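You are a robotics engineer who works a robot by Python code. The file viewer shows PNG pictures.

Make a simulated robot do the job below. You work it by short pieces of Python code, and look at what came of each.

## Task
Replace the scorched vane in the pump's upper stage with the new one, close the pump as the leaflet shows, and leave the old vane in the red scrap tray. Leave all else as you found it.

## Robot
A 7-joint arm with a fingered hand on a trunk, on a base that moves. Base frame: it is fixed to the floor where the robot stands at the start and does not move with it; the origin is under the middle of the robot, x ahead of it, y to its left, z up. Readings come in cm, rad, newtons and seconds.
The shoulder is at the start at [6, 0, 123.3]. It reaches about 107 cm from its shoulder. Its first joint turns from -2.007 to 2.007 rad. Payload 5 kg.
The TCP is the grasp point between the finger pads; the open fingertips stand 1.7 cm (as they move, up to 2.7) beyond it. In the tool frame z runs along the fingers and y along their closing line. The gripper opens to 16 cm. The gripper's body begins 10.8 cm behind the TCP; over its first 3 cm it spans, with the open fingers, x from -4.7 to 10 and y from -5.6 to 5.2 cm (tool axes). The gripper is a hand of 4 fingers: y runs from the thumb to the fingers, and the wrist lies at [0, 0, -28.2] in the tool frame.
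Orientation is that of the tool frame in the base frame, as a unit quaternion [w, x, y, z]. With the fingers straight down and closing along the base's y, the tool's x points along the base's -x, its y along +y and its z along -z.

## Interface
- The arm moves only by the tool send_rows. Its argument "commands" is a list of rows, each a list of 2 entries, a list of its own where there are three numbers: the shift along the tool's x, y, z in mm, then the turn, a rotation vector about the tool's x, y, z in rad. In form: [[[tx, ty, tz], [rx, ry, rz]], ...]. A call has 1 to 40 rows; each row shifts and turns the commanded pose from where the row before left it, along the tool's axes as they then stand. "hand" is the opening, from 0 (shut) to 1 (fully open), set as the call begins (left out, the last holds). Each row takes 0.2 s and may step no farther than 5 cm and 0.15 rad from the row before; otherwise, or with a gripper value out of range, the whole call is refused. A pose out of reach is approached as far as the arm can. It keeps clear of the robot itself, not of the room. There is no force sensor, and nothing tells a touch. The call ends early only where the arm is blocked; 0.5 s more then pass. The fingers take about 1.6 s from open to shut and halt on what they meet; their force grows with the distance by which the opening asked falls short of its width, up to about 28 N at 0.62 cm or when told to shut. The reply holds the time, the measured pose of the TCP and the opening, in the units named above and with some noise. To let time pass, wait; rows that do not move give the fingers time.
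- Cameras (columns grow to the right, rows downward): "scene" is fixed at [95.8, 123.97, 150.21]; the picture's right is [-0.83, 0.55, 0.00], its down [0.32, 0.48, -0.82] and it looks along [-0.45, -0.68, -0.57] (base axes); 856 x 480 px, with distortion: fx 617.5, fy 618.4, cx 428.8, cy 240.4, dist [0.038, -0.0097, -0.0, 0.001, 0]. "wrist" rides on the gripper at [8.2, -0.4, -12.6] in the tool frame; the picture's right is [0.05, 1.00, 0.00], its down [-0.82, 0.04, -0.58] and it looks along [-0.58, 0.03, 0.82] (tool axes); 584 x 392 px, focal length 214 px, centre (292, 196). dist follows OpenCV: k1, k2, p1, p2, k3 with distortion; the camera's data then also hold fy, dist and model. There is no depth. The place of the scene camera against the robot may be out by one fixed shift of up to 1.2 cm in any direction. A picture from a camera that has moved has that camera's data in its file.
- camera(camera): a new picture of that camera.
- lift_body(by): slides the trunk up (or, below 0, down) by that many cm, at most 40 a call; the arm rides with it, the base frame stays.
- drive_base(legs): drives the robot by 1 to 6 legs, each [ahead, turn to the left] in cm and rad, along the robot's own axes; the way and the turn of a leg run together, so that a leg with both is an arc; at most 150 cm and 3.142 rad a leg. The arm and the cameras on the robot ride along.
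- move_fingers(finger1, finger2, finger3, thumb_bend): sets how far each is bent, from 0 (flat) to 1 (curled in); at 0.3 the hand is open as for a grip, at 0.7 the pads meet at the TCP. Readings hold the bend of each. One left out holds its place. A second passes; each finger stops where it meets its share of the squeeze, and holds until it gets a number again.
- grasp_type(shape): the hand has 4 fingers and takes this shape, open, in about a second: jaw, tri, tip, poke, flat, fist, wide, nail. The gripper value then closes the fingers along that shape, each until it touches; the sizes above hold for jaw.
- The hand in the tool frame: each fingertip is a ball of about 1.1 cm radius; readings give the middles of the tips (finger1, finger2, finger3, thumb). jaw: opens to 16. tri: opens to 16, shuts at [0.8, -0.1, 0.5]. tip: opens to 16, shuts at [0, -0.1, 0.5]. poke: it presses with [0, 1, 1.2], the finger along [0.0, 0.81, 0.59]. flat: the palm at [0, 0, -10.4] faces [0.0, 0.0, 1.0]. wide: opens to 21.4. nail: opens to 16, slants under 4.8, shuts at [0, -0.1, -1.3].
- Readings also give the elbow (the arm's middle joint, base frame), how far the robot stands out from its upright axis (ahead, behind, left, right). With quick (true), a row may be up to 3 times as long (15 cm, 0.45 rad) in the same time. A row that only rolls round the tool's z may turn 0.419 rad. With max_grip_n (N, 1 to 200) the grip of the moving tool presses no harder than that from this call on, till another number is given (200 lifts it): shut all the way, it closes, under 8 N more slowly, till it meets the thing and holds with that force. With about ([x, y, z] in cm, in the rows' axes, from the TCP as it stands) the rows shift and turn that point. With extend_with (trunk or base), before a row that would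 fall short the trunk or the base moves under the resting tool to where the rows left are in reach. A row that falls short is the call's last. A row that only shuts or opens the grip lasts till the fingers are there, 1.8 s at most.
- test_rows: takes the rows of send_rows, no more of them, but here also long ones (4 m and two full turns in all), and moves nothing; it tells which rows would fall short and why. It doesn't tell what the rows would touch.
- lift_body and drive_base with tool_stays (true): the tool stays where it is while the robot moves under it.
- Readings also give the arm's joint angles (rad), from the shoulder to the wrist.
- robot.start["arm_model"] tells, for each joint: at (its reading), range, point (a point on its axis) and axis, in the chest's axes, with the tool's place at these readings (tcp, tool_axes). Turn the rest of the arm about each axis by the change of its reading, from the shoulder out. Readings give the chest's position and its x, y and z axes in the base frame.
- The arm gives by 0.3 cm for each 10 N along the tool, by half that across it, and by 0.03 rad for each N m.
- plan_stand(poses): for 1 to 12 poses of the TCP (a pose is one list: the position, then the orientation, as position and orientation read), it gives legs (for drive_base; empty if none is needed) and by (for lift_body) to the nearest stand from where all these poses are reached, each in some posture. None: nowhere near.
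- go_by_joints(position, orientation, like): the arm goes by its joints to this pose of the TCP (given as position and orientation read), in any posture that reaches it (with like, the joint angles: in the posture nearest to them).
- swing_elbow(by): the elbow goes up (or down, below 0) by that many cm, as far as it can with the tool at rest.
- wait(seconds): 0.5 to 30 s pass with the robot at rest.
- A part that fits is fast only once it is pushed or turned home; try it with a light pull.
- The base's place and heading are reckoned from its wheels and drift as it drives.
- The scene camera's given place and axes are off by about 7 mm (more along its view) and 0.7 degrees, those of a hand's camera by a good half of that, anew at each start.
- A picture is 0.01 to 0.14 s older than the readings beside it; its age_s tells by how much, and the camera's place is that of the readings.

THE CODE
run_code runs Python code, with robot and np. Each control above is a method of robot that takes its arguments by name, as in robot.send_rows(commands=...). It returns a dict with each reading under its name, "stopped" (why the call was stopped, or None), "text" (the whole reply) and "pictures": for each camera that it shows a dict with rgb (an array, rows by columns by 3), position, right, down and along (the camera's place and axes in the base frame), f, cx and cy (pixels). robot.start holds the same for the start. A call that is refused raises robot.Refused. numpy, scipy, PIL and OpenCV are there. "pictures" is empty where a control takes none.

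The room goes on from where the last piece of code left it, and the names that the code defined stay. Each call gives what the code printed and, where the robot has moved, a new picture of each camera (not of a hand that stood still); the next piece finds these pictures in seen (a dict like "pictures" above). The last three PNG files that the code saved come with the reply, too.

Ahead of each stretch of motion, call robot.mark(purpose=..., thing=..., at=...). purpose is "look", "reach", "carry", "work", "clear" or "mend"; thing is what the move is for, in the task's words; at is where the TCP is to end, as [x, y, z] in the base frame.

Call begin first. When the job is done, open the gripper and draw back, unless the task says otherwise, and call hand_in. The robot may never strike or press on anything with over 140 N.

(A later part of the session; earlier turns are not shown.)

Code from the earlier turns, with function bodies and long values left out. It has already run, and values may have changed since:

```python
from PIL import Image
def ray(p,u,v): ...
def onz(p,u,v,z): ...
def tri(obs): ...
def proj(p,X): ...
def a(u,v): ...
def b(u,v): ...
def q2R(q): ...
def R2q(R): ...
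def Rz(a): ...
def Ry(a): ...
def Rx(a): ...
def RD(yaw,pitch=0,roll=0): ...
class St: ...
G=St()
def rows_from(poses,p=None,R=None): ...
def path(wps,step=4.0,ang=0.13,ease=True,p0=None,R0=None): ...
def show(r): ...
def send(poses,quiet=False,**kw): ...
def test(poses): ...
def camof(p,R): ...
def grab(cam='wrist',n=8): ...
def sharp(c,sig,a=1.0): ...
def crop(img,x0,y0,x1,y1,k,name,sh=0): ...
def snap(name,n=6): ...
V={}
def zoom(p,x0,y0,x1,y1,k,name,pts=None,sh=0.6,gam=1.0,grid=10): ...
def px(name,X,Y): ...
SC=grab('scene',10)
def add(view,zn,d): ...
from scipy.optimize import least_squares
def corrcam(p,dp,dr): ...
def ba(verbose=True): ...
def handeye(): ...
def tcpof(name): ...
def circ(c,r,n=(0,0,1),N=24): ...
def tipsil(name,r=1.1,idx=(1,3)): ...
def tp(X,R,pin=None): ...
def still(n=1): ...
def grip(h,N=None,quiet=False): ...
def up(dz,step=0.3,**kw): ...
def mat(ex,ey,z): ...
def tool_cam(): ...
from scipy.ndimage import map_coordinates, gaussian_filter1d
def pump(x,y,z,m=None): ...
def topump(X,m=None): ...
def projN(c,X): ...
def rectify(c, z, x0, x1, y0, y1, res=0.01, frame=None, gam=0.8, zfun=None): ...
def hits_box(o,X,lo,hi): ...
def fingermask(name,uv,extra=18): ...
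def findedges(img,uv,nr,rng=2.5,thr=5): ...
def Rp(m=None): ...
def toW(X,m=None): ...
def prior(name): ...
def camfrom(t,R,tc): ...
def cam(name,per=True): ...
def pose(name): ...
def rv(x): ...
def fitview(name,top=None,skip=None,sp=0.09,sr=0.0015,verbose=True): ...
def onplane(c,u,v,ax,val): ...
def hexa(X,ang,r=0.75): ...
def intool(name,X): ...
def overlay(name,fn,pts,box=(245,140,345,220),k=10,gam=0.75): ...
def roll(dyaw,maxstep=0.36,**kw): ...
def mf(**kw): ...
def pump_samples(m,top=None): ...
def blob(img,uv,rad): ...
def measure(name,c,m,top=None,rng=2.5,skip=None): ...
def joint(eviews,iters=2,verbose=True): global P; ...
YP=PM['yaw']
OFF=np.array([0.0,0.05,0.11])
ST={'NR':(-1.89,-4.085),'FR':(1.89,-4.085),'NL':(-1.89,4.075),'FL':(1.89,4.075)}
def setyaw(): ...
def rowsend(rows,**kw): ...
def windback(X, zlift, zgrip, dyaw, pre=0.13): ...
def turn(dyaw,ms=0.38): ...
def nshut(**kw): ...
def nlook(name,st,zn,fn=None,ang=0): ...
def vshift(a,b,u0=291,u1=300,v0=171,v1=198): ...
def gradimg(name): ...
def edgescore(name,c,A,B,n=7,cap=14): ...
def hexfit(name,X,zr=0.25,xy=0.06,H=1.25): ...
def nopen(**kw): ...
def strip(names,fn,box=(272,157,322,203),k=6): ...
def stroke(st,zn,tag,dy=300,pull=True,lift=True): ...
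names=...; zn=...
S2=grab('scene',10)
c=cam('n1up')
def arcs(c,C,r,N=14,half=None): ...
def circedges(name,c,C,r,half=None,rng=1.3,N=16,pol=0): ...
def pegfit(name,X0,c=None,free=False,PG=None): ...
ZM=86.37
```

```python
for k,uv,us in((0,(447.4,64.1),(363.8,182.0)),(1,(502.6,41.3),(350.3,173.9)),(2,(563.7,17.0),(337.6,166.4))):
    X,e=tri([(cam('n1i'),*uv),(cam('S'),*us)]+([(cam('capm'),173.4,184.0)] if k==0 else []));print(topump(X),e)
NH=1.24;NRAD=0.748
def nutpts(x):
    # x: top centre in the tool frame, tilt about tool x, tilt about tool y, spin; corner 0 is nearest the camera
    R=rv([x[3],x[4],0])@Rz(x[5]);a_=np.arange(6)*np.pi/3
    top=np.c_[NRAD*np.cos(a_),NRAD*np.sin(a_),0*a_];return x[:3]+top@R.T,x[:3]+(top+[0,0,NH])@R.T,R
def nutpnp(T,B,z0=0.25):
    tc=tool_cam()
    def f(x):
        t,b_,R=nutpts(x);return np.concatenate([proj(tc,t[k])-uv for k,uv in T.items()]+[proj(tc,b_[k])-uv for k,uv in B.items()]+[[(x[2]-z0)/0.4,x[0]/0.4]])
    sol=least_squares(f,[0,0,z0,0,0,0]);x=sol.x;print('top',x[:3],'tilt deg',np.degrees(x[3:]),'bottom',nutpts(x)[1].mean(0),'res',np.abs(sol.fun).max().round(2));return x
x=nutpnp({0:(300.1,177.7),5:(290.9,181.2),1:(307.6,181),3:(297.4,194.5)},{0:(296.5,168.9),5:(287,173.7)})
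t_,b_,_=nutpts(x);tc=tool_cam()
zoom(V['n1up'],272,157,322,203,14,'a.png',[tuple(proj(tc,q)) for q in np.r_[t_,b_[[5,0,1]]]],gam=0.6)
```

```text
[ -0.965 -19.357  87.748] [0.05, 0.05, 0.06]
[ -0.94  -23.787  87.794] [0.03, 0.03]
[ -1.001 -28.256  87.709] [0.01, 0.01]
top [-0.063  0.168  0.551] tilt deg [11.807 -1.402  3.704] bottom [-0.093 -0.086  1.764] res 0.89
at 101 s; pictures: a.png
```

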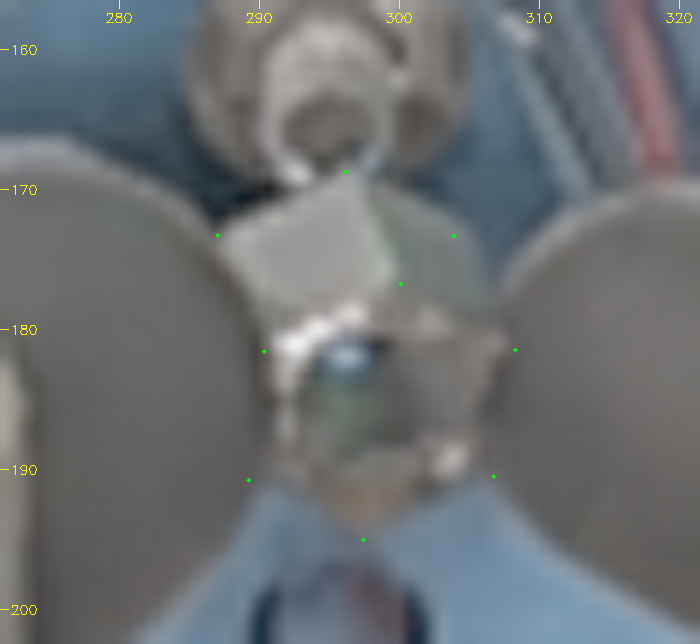

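```python
NP={'NR':(-5.5,-18.0),'FR':(-5.5,-21.6),'NL':(-5.5,-26.0),'FL':(-5.5,-30.5)}
def setdown(st,R,zt,via=None):
    X=pump(*NP[st],zt)-OFF
    robot.mark(purpose='carry',thing={'NR':'near right','FR':'far right','NL':'near left','FL':'far left'}[st]+' nut',at=[float(x) for x in X])
    a_=pump(-3.5,-11,100.3) if via is None else via
    pl=path([(a_,None if via is None else R),(X+[0,0.3,4],R),(X+[0,0,1.0],R)],step=3.2,ang=0.145)
    pl+=[(X+[0,0,0.45],R),(X+[0,0,0.15],R),(X,R)]
    return send(pl)
R=RD(G.yaw)@Rx(np.radians(4.5))
setdown('NR',R,88.42)
snap('d1');zoom(V['d1'],262,150,332,210,10,'a.png',gam=0.7)
S2=grab('scene',10);u,v=proj(cam('S'),G.p).astype(int);zoom(S2,u-30,v-25,u+30,v+25,12,'c.png',gam=0.7)
```

```text
t 103.8 pos [41.44, 27.65, 88.67] cmd [41.619 27.513 88.31 ] w 12.88 stopped None q [-0.508, 0.651, 0.216, 2.136, -0.648, 0.438, -1.73]
 rot err [-0.008  0.001 -0.003] tips [[2.94, 12.43, -1.38], [-0.08, 1.69, 0.82], [-3.03, 12.68, -1.71], [0.02, -1.53, 0.41]] chest [-0.02, 0.04, 123.35]
at 104 s; pictures: scene, wrist, a.png, c.png
```

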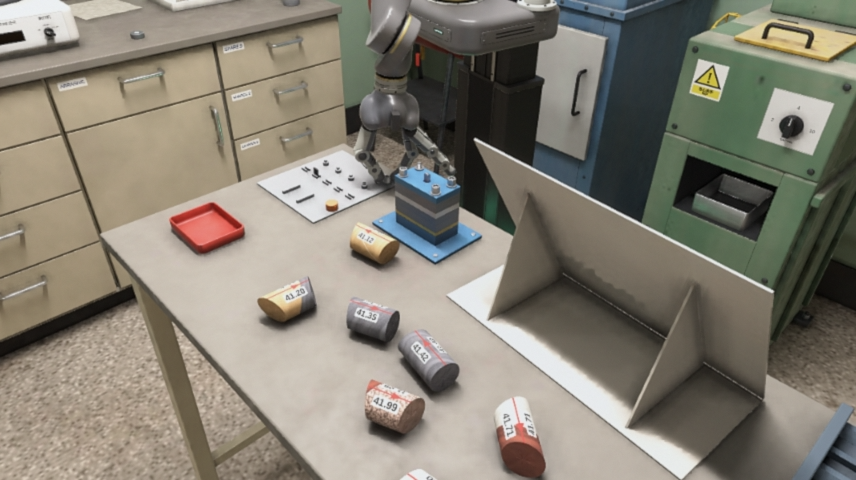

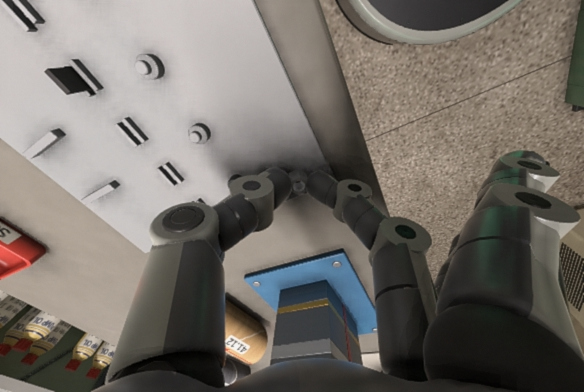

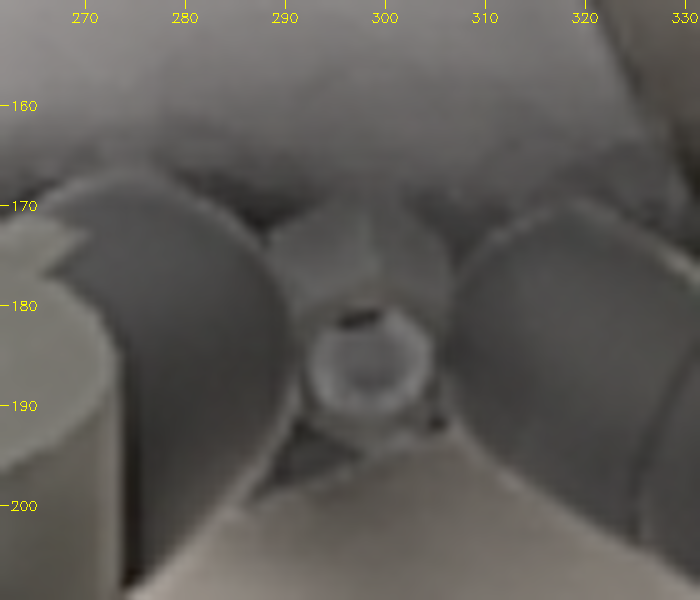

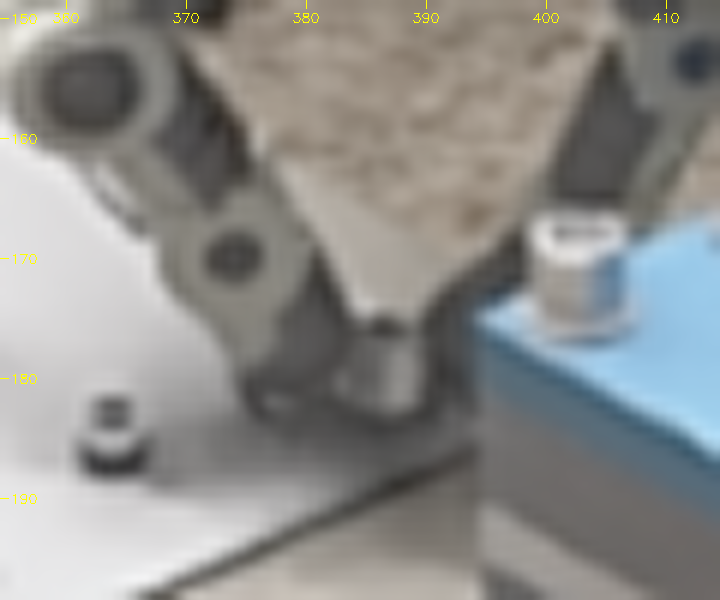

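```python
robot.mark(purpose='clear',thing='near right nut',at=[float(x) for x in G.p+[0,0,3]])
r=mf(finger2=0.635,thumb_bend=0.645);show(r)
snap('d2');zoom(V['d2'],262,150,332,210,10,'a.png',gam=0.7)
zoom(V['d2'],0,0,230,215,5,'b.png',gam=0.9)
```

```text
t 105.1 pos [41.7, 27.65, 88.55] cmd [41.619 27.513 88.31 ] w 13.84 stopped None q [-0.511, 0.653, 0.211, 2.135, -0.649, 0.435, -1.726]
 rot err [-0.005  0.    -0.002] tips [[2.94, 12.43, -1.38], [0.01, 2.08, 0.68], [-3.03, 12.68, -1.71], [0.03, -2.62, 0.37]] chest [0.02, 0.04, 123.34]
at 105 s; pictures: scene, wrist, a.png, b.png
```

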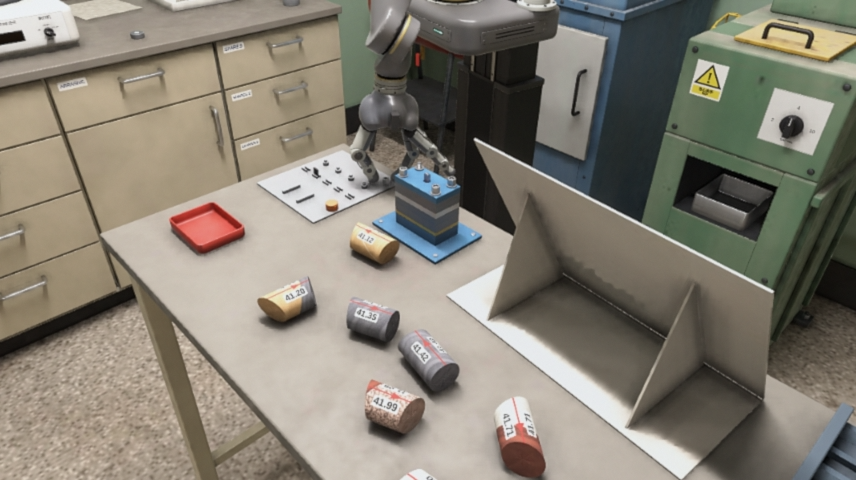

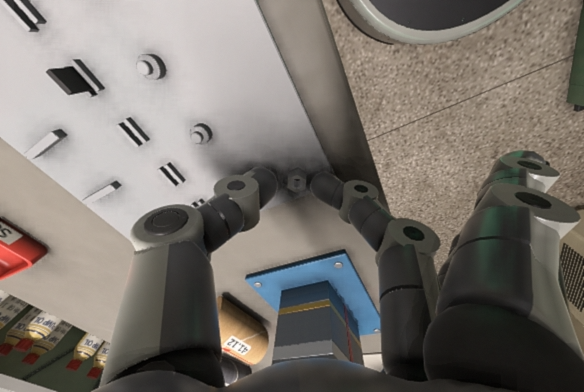

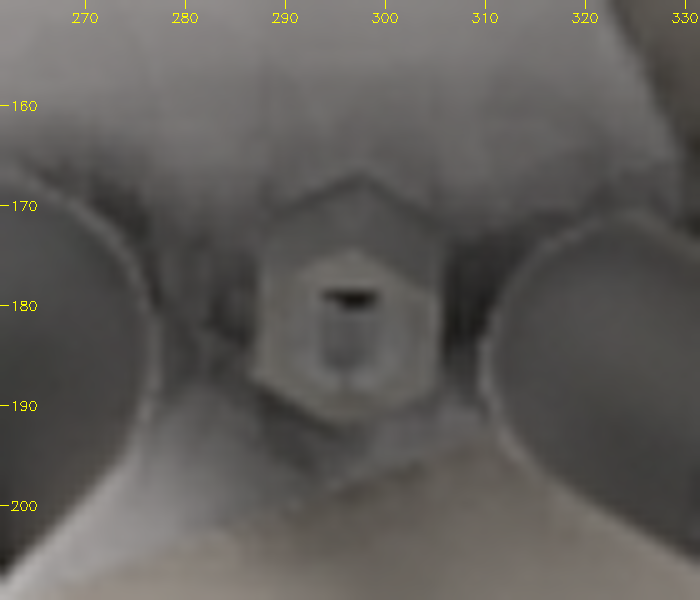

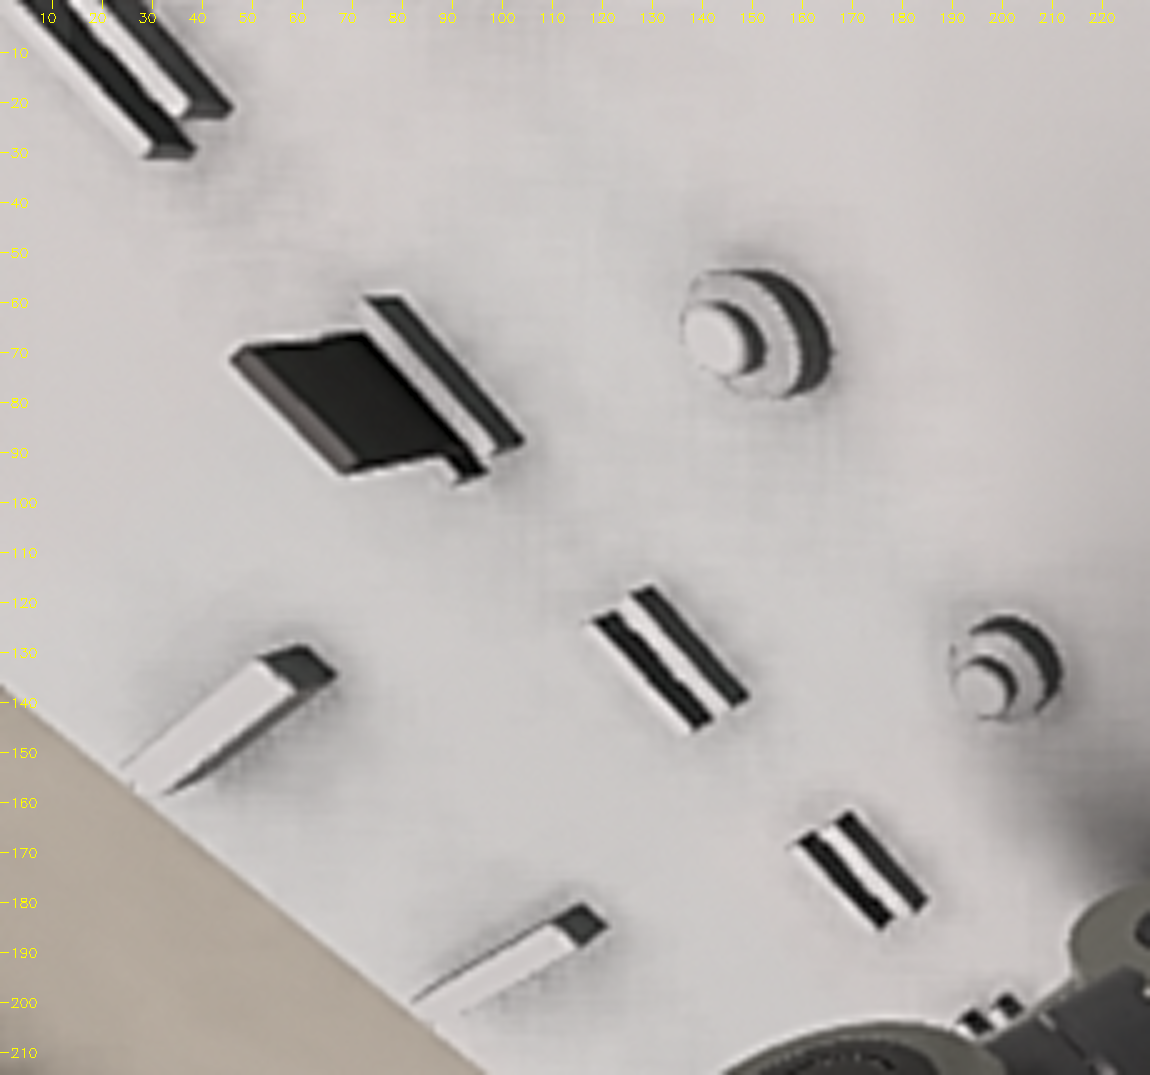

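```python
NAME={'NR':'near right','FR':'far right','NL':'near left','FL':'far left'}
NUTSET={'NR':(G.p.copy(),G.R.copy(),'d2')}
def tostud(st,yaw,zg=98.62):
    X=pump(*ST[st],0)-OFF;X[2]=zg;R=RD(yaw)
    pl=path([(G.p+[0,0,2.0],G.R)],step=1.0)
    send(pl,quiet=True)
    robot.mark(purpose='reach',thing=NAME[st]+' nut',at=[float(x) for x in X])
    y0=G.yaw;a_=G.p+[0,2.0,0];a_[2]=99.5;b_=X+[0,-2.5,3.2]
    pl=path([(a_,RD(y0+(yaw-y0)*0.4)),(b_,RD(y0+(yaw-y0)*0.88)),(X+[0,0,2.0],R)],step=3.5,ang=0.145)
    pl+=[(X+[0,0,1.0],R),(X+[0,0,0.3],R),(X,R)]
    G.yaw=yaw;return send(pl,quiet=True)
tostud('FR',YP-np.radians(60))
nlook('f0a','FR',98.23,'a.png')
```

```text
f0a t 110.1 stud in tool [0.009 0.116 0.422] act-cmd [-0.083 -0.033  0.031] tips [0.06, 2.56, 0.71] [0.0, -2.51, 0.41]
at 110 s; pictures: scene, wrist, a.png
```

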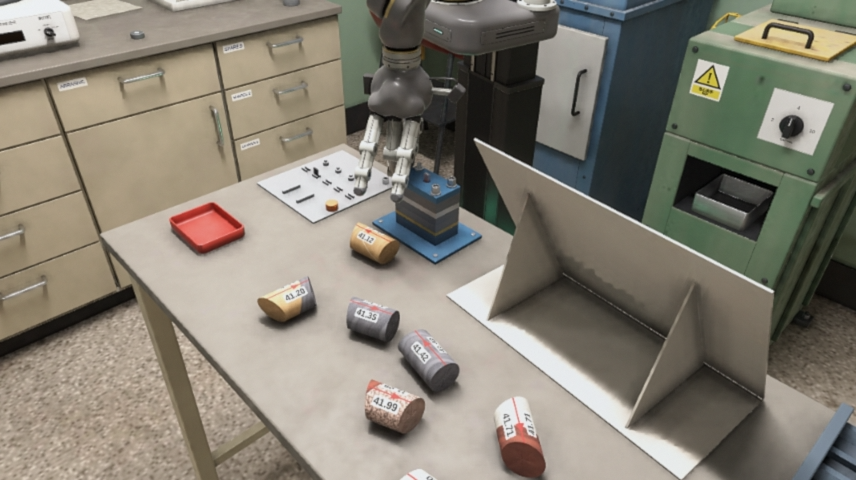

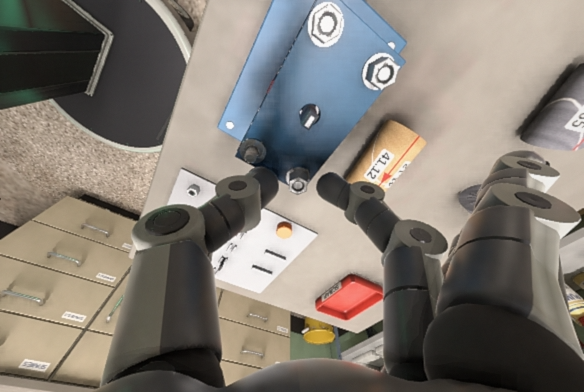

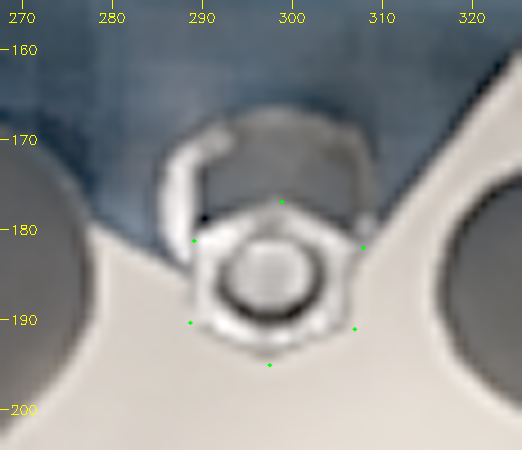

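```python
robot.mark(purpose='work',thing='far right nut',at=[float(x) for x in G.p])
nshut(finger1=0,finger3=0)
turn(np.radians(30),0.3)
nlook('f0b','FR',98.23,'a.png')
```

```text
f0b t 112.2 stud in tool [-0.064  0.034  0.443] act-cmd [-0.073  0.037  0.053] tips [-0.03, 1.28, 0.63] [-0.01, -1.61, 0.42]
at 112 s; pictures: scene, wrist, a.png
```

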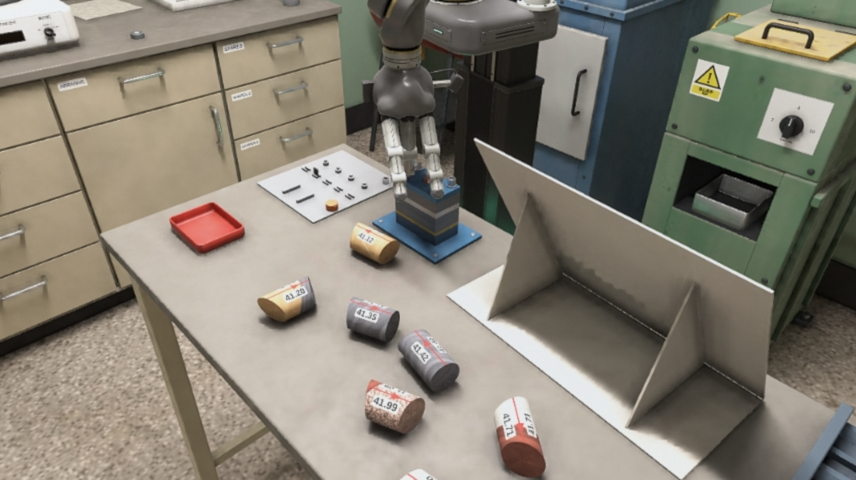

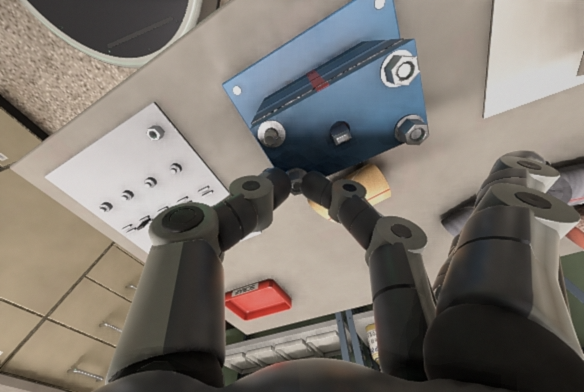

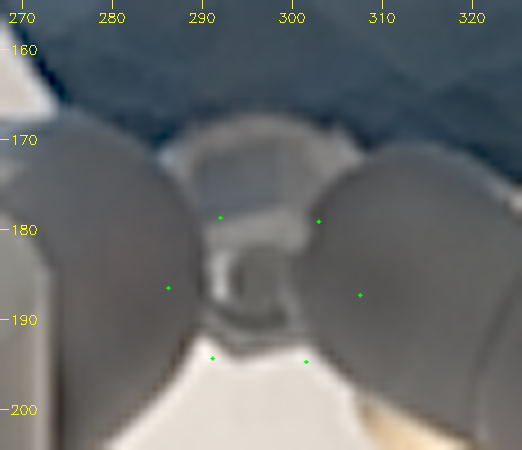

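```python
turn(np.radians(90))
def stroke(st,zn,tag,dy=300,pull=False,hexit=True):
    X=pump(*ST[st],0)-OFF
    nopen()
    windback(X,max(100.0,zn+0.9),max(98.62,zn+0.22),-np.radians(dy))
    nlook(tag+'a',st,zn)
    if hexit: print('  hex',hexfit(tag+'a',pump(*ST[st],zn)),'zn',round(zn,2))
    d=intool(tag+'a',pump(*ST[st],zn))
    if np.hypot(d[0],d[1])>0.35: raise RuntimeError('off centre')
    nshut()
    turn(np.radians(dy))
    zn+=0.125*dy/360;sh=None
    if pull:
        nlook(tag+'b',st,zn)
        up(0.35,0.35,quiet=True)
        nlook(tag+'c',st,zn);sh=vshift(tag+'b',tag+'c');print('  shift',sh,'zn',zn)
    return zn,sh
zn=98.27;names=[]
for i in range(1,6):
    zn,sh=stroke('FR',zn,'f%d'%i);names.append('f%da'%i)
nlook('f5b','FR',zn);strip(names+['f5b'],'a.png')
```

```text
f1a t 119.1 stud in tool [ 0.036 -0.139  0.493] act-cmd [-0.13  -0.015  0.143] tips [0.05, 2.22, 0.62] [0.04, -2.56, 0.44]
  hex [ 4.255 27.    98.37   0.     0.   ] zn 98.27
f2a t 128.6 stud in tool [-0.027 -0.124  0.354] act-cmd [-0.08  -0.052  0.107] tips [-0.03, 2.13, 0.66] [0.01, -2.47, 0.43]
  hex [  4.286 -18.     98.374   0.     -0.06 ] zn 98.37
f3a t 138.4 stud in tool [-0.003 -0.123  0.401] act-cmd [-0.093 -0.035  0.18 ] tips [0.04, 2.29, 0.57] [-0.06, -2.47, 0.41]
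  hex [ 4.259 18.    98.428  0.    -0.06 ] zn 98.48
f4a t 149.2 stud in tool [-0.021 -0.008  0.361] act-cmd [0.007 0.028 0.141] tips [-0.04, 2.19, 0.6] [-0.02, -2.55, 0.51]
  hex [ 4.007  0.    98.383  0.     0.   ] zn 98.58
f5a t 158.6 stud in tool [-0.003 -0.026  0.342] act-cmd [-0.018  0.03   0.122] tips [0.02, 2.15, 0.59] [-0.01, -2.48, 0.45]
  hex [ 3.989 -3.    98.487  0.     0.   ] zn 98.69
f5b t 163.3 stud in tool [-0.049  0.176  0.216] act-cmd [ 0.148 -0.057  0.101] tips [-0.05, 1.79, 0.87] [0.02, -1.47, 0.41]
at 163 s; pictures: scene, wrist, a.png
```

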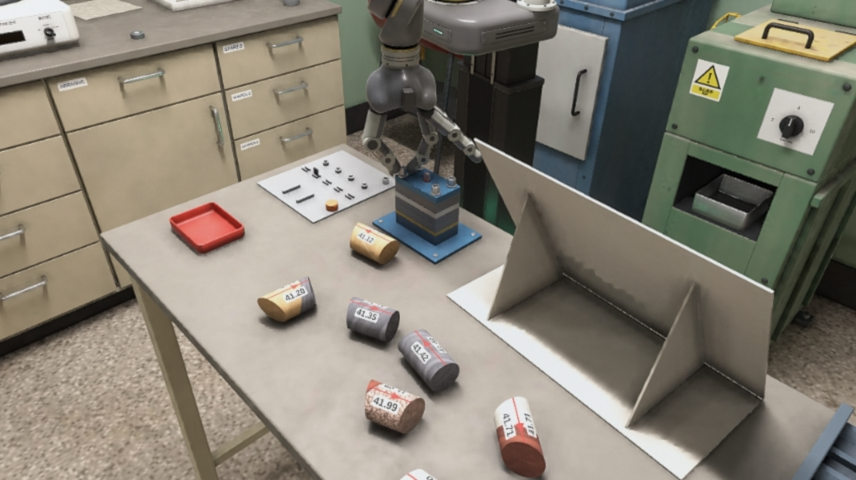

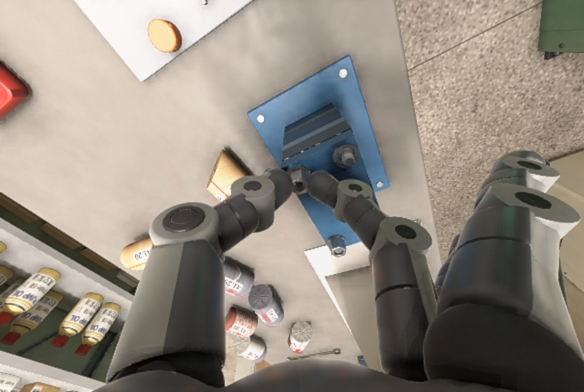

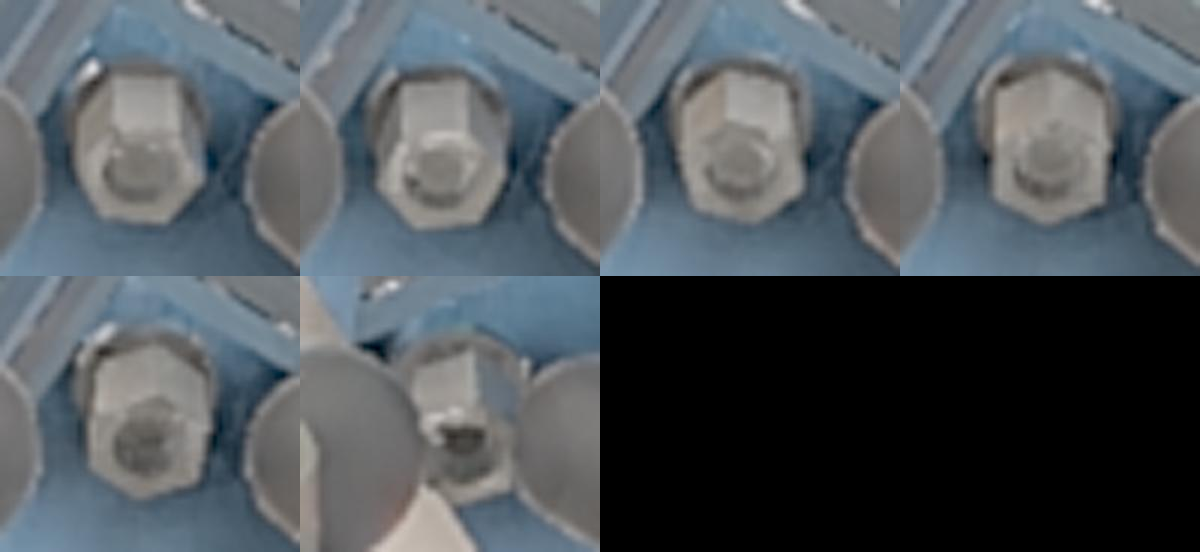

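```python
zn=98.58;names=[]
for i in (6,7,8):
    zn,sh=stroke('FR',zn,'f%d'%i,pull=i>6);names+=['f%da'%i]+(['f%db'%i,'f%dc'%i] if i>6 else [])
    if sh is not None and (sh[1]>-0.9 or sh[0]<0.6): break
strip(names,'a.png')
```

```text
f6a t 168.3 stud in tool [-0.011 -0.187  0.397] act-cmd [-0.137 -0.081  0.176] tips [-0.03, 2.34, 0.64] [-0.01, -2.55, 0.39]
  hex [ 4.083 -6.    98.58   0.     0.   ] zn 98.58
f7a t 177.7 stud in tool [-0.018 -0.105  0.418] act-cmd [-0.07  -0.032  0.198] tips [0.07, 2.17, 0.67] [0.03, -2.38, 0.39]
  hex [ 3.767 -3.    98.684  0.     0.   ] zn 98.68
f7b t 182.3 stud in tool [-0.032  0.191  0.222] act-cmd [ 0.168 -0.046  0.106] tips [0.01, 1.88, 0.79] [-0.02, -1.35, 0.39]
f7c t 183.0 stud in tool [-0.065  0.177  0.535] act-cmd [ 0.144 -0.072  0.069] tips [0.01, 1.88, 0.79] [-0.02, -1.35, 0.39]
  shift [ 0.75 -2.5  -0.5 ] zn 98.78833333333334
f8a t 187.8 stud in tool [ 0.051 -0.185  0.391] act-cmd [-0.175 -0.033  0.17 ] tips [-0.03, 2.27, 0.57] [0.04, -2.51, 0.38]
  hex [ 3.634 -3.    98.888  0.    -0.06 ] zn 98.79
f8b t 192.5 stud in tool [-0.035  0.216  0.166] act-cmd [ 0.19  -0.056  0.051] tips [-0.09, 1.78, 0.86] [0.04, -1.29, 0.4]
f8c t 193.2 stud in tool [-0.038 -0.06   0.565] act-cmd [-0.068  0.031  0.1  ] tips [-0.02, 1.85, 0.86] [-0.04, -1.17, 0.31]
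  shift [0.87 0.5  1.5 ] zn 98.89250000000001
at 193 s; pictures: scene, wrist, a.png
```

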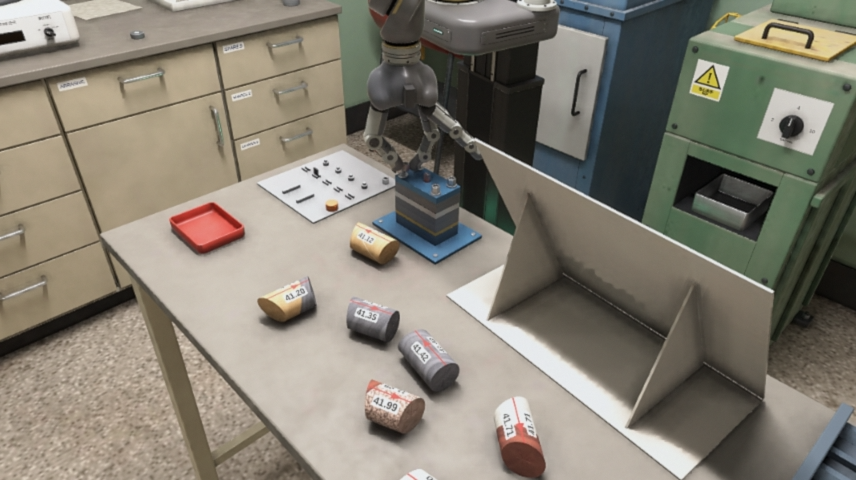

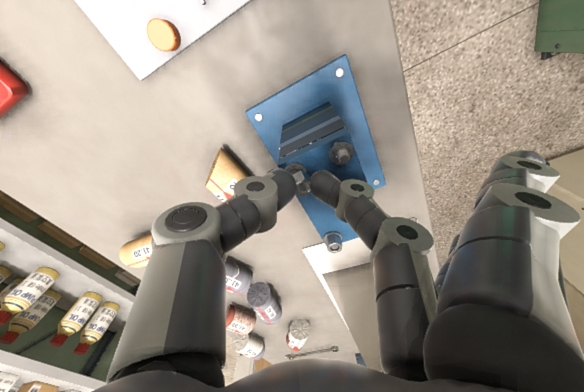

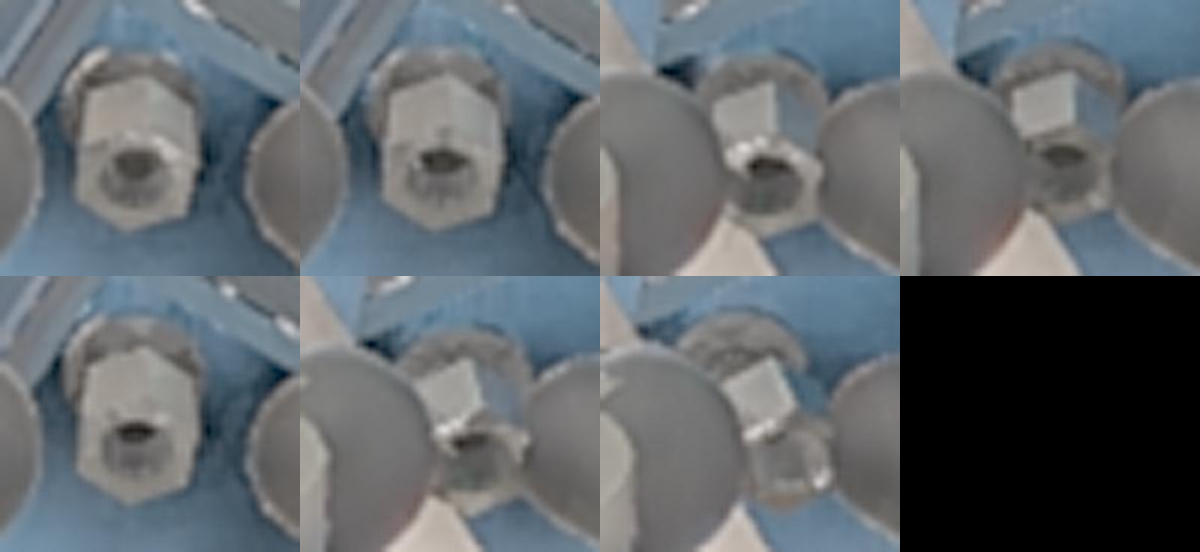

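```python
robot.mark(purpose='carry',thing='far right nut',at=[float(x) for x in pump(*NP['FR'],88.4)])
up(2.2,0.7,quiet=True)
nlook('fup','FR',97.95);zoom(V['fup'],272,150,322,203,14,'a.png',gam=0.6)
```

```text
fup t 194.5 stud in tool [ 0.047 -0.06   3.676] act-cmd [-0.036  0.087  0.068] tips [-0.05, 1.79, 0.83] [-0.01, -1.43, 0.45]
at 194 s; pictures: scene, wrist, a.png
```

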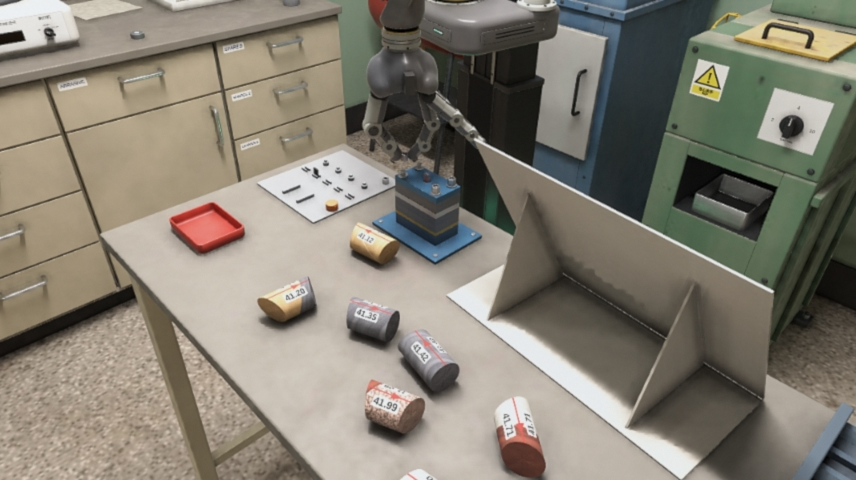

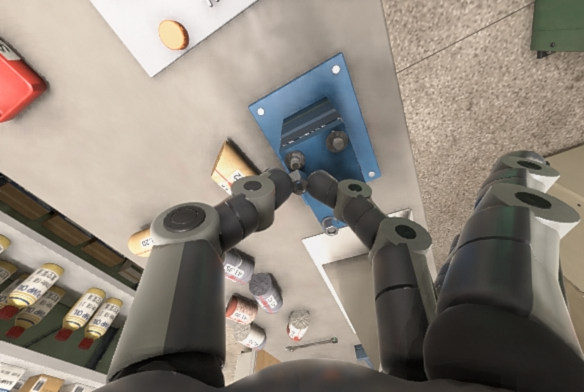

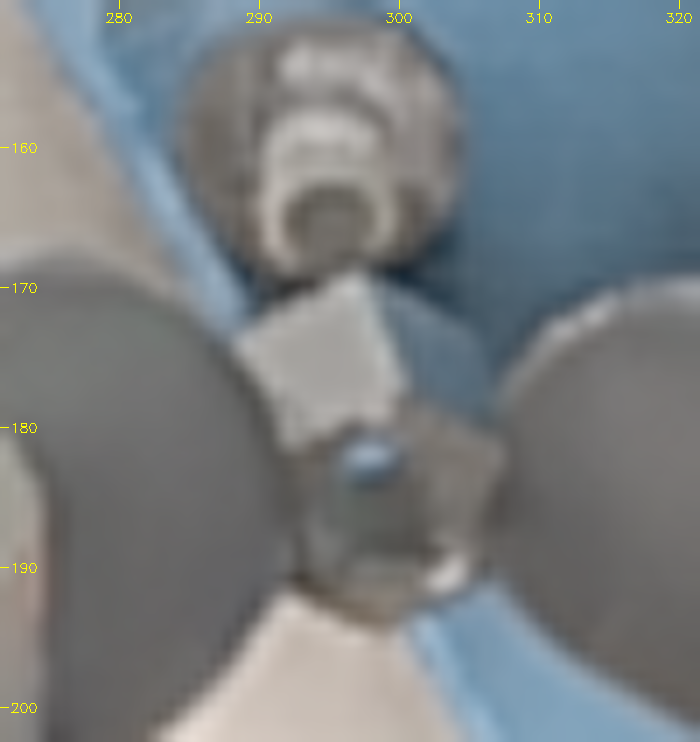

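```python
NP={'NR':(-5.5,-18.0),'FR':(-5.8,-21.9),'NL':(-5.8,-26.2),'FL':(-5.8,-30.5)}
R=RD(G.yaw)@Rx(np.radians(4.5))
setdown('FR',R,88.52,via=pump(-1.0,-11.5,100.5))
robot.mark(purpose='clear',thing='far right nut',at=[float(x) for x in G.p+[0,0,3]])
r=mf(finger2=0.635,thumb_bend=0.65);show(r)
snap('d3');zoom(V['d3'],252,150,342,240,9,'a.png',gam=0.7)
NUTSET['FR']=(G.p.copy(),G.R.copy(),'d3')
# the leaflet stand's edge, for the left nuts
zoom(V['in1'],355,80,440,200,7,'b.png',gam=0.9)
zoom(SC,465,130,545,245,8,'c.png',gam=0.9)
```

```text
t 197.4 pos [41.73, 23.78, 88.55] cmd [42.007 23.621 88.41 ] w 13.14 stopped None q [-0.297, 0.648, 0.36, 2.206, -0.915, 0.44, -1.564]
 rot err [-0.006 -0.003 -0.   ] tips [[2.94, 12.43, -1.38], [-0.04, 1.55, 0.67], [-3.03, 12.68, -1.71], [0.04, -1.85, 0.47]] chest [0.0, 0.08, 123.24]
t 198.3 pos [42.03, 23.73, 88.34] cmd [42.007 23.621 88.41 ] w 13.66 stopped None q [-0.297, 0.651, 0.356, 2.203, -0.918, 0.438, -1.564]
 rot err [-0.003 -0.003 -0.   ] tips [[2.94, 12.43, -1.38], [-0.07, 1.91, 0.61], [-3.03, 12.68, -1.71], [0.06, -2.33, 0.42]] chest [0.03, 0.08, 123.24]
at 198 s; pictures: scene, wrist, a.png, b.png, c.png
```

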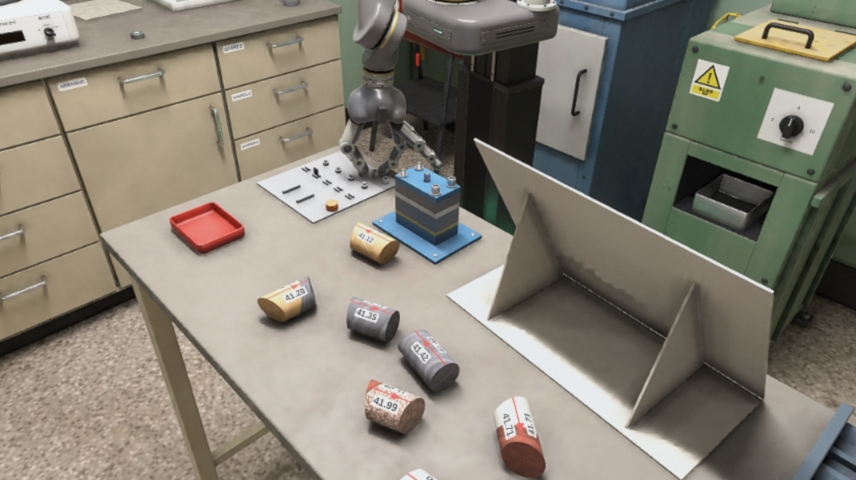

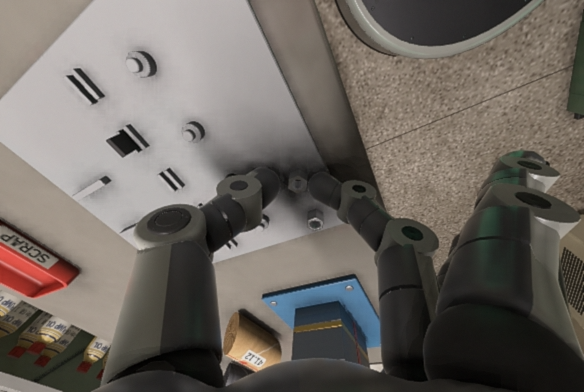

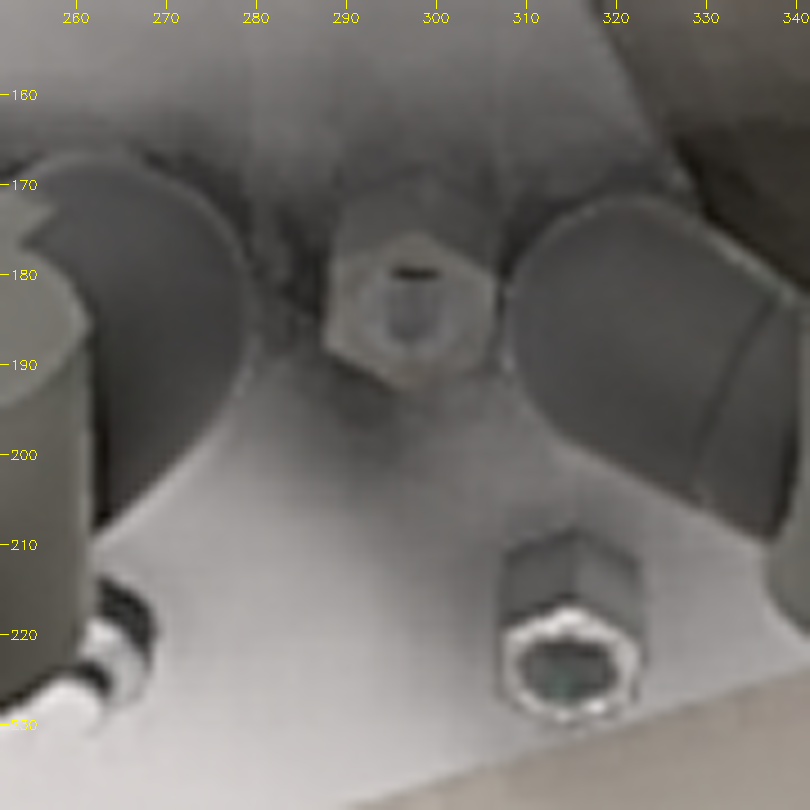

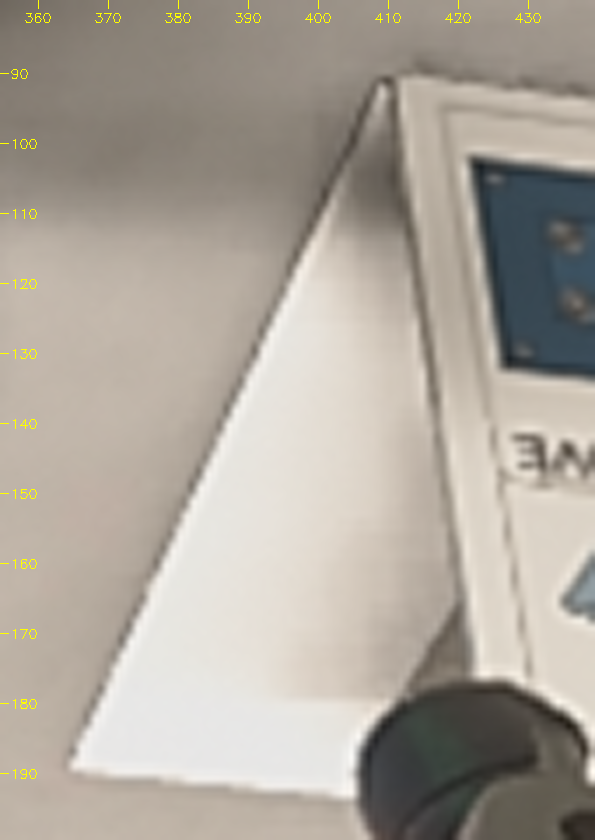

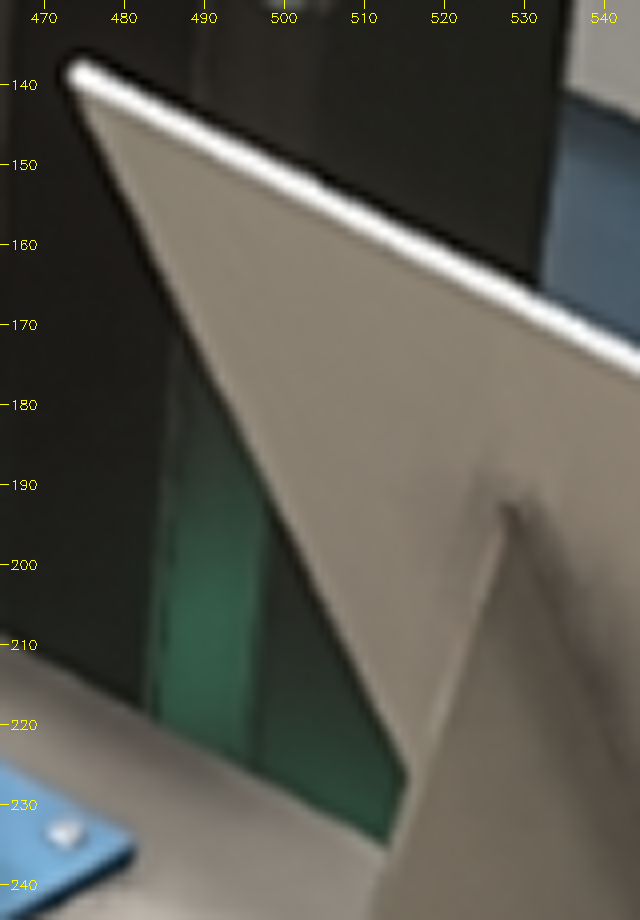

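```python
A_=tri([(cam('in1'),364.3,189.5),(cam('S'),447,295)])[0];B_=onz(cam('in1'),410.3,90.7,86.35);print(A_,B_)
n_=np.cross(A_-B_,[0,0,1]);n_/=np.linalg.norm(n_)
def onpl(c,u,v,X0,n):
    o,d=ray(c,u,v);return o+d*((X0-o)@n)/(d@n)
T_=onpl(cam('S'),473.5,139,A_,n_);M_=onpl(cam('S'),514.5,227,A_,n_);print(T_,M_,onpl(cam('in1'),422,176,A_,n_))
for st in('NL','FL'):
    X=pump(*ST[st],0)
    for z in(98,100,102,104,106,109,111,112):
        E=M_+(T_-M_)*(z-M_[2])/(T_[2]-M_[2]);d=topump(E)-topump(X);print(st,z,np.hypot(*d[:2]).round(2),np.degrees(np.arctan2(d[1],d[0])).round(),end=' | ')
    print()
```

```text
[51.189 63.339 86.323] [32.34  61.561 86.35 ]
[ 47.299  62.972 112.507] [36.792 61.981 93.43 ] [39.128 62.201 98.049]
NL 98 12.45 89.0 | NL 100 12.43 84.0 | NL 102 12.5 79.0 | NL 104 12.67 74.0 | NL 106 12.93 69.0 | NL 109 13.49 62.0 | NL 111 13.96 58.0 | NL 112 14.22 56.0 | 
FL 98 12.96 106.0 | FL 100 12.61 101.0 | FL 102 12.35 96.0 | FL 104 12.18 91.0 | FL 106 12.11 86.0 | FL 109 12.2 78.0 | FL 111 12.39 73.0 | FL 112 12.51 71.0 |
at 198 s; pictures: none, as the robot has not moved
```

```python
def tostud(st,yaw,zg=98.58,**kw):
    X=pump(*ST[st],0)-OFF;X[2]=zg;R=RD(yaw)
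    send(path([(G.p+[0,0,2.0],G.R)],step=1.0),quiet=True,**kw)
    robot.mark(purpose='reach',thing=NAME[st]+' nut',at=[float(x) for x in X])
    y0=G.yaw;a_=G.p+[0,2.0,0];a_[2]=98.5;m_=pump(-1,-10,102)
    pl=path([(a_,RD(y0+(yaw-y0)*0.35)),(m_,RD(y0+(yaw-y0)*0.65)),(X+[0,-1.5,3.0],RD(y0+(yaw-y0)*0.95)),(X+[0,0,2.0],R)],step=3.5,ang=0.145)
    pl+=[(X+[0,0,1.0],R),(X+[0,0,0.3],R),(X,R)]
    G.yaw=yaw;return send(pl,quiet=True)
tostud('NL',YP-np.radians(120),max_grip_n=18)
nlook('g0a','NL',98.23,'a.png')
```

```text
g0a t 204.7 stud in tool [ 0.042 -0.06   0.594] act-cmd [ 0.043 -0.009  0.244] tips [-0.01, 2.45, 0.68] [0.02, -2.28, 0.43]
at 205 s; pictures: scene, wrist, a.png
```

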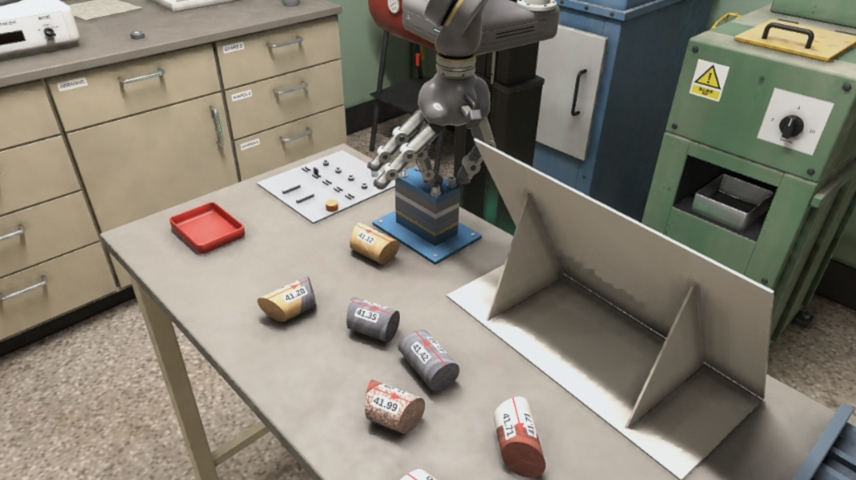

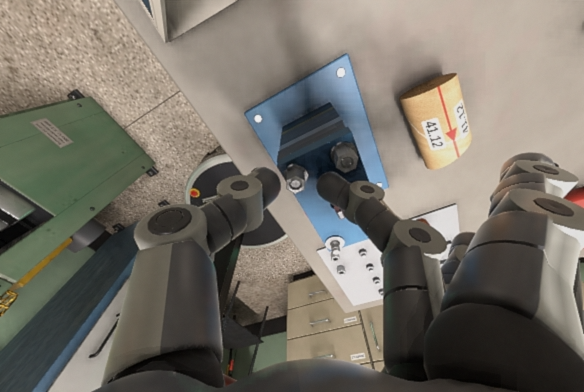

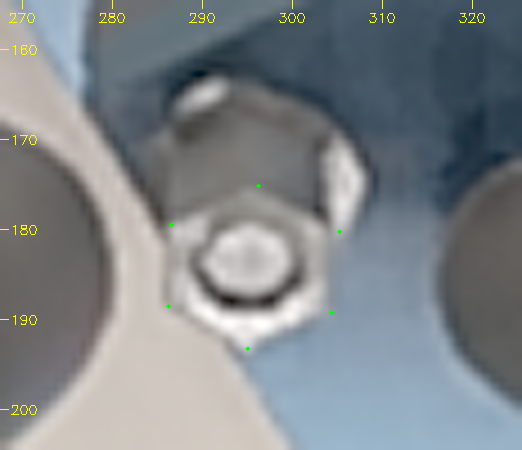

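```python
robot.mark(purpose='work',thing='near left nut',at=[float(x) for x in G.p])
mf(finger1=0,finger3=0,finger2=0.73,thumb_bend=0.715)
nlook('g0b','NL',98.23,'a.png')
turn(np.radians(30),0.3)
nlook('g0c','NL',98.23,'b.png')
```

```text
g0b t 205.9 stud in tool [0.105 0.424 0.593] act-cmd [-0.432  0.096  0.244] tips [0.04, 1.94, 0.6] [0.04, -1.13, 0.36]
g0c t 206.8 stud in tool [-0.071  0.473  0.695] act-cmd [-0.473  0.038  0.349] tips [0.02, 2.1, 0.73] [-0.03, -1.07, 0.34]
at 207 s; pictures: scene, wrist, a.png, b.png
```

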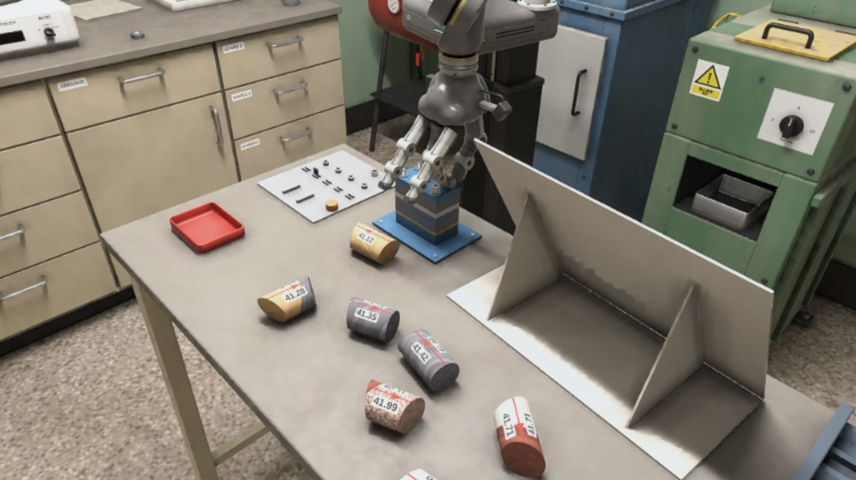

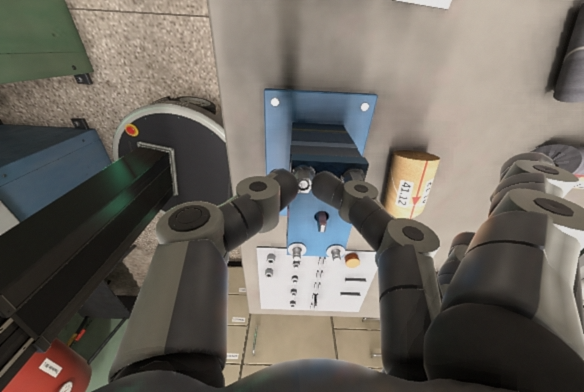

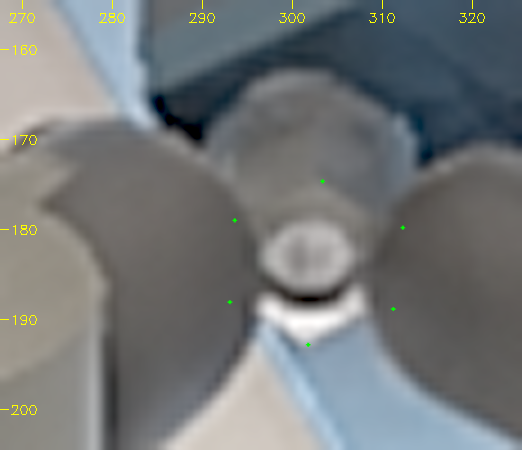

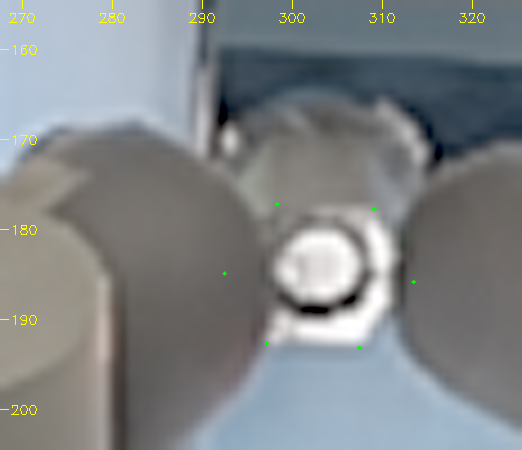

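```python
robot.mark(purpose='mend',thing='near left nut',at=[float(x) for x in G.p])
up(1.5,0.75,quiet=True)
def windback(X,zlift,zgrip,dyaw,pre=0.13,**kw):
    sg=np.sign(dyaw);p0=G.p.copy();R0=G.R.copy();hi=np.array([X[0],X[1],zlift]);lo=np.array([X[0],X[1],zgrip])
    A=[((p0+hi)/2,Rz(sg*pre*0.5)@R0),(hi,Rz(sg*pre*1.5)@R0)]
    rest=dyaw-sg*pre*3;n=int(np.ceil(abs(rest)/0.41));R1=Rz(sg*pre*1.5+rest)@R0
    B=[((hi+lo)/2,Rz(sg*pre)@R1),(lo,Rz(sg*pre*1.5)@R1)]
    rows=rows_from(A)+[[[0,0,0],[0,0,-rest/n]]]*n+rows_from(B,hi,R1)
    G.yaw+=dyaw
    return rowsend(rows,**kw)
X=pump(*ST['NL'],0)-OFF
windback(X,100.1,98.62,-np.radians(150),hand=0.14)
print(G.last['shape'],G.last['joint angles'],G.last['elbow'])
nlook('g1a','NL',98.2,'a.png')
```

```text
tip [-1.335, 0.805, -0.553, 1.553, 0.206, 1.084, 2.77] [15.16, 28.75, 147.75]
g1a t 210.0 stud in tool [-0.095 -0.056  0.655] act-cmd [ 0.02  -0.064  0.234] tips [-0.02, 2.15, 0.7] [-0.07, -2.44, 0.39]
at 210 s; pictures: scene, wrist, a.png
```

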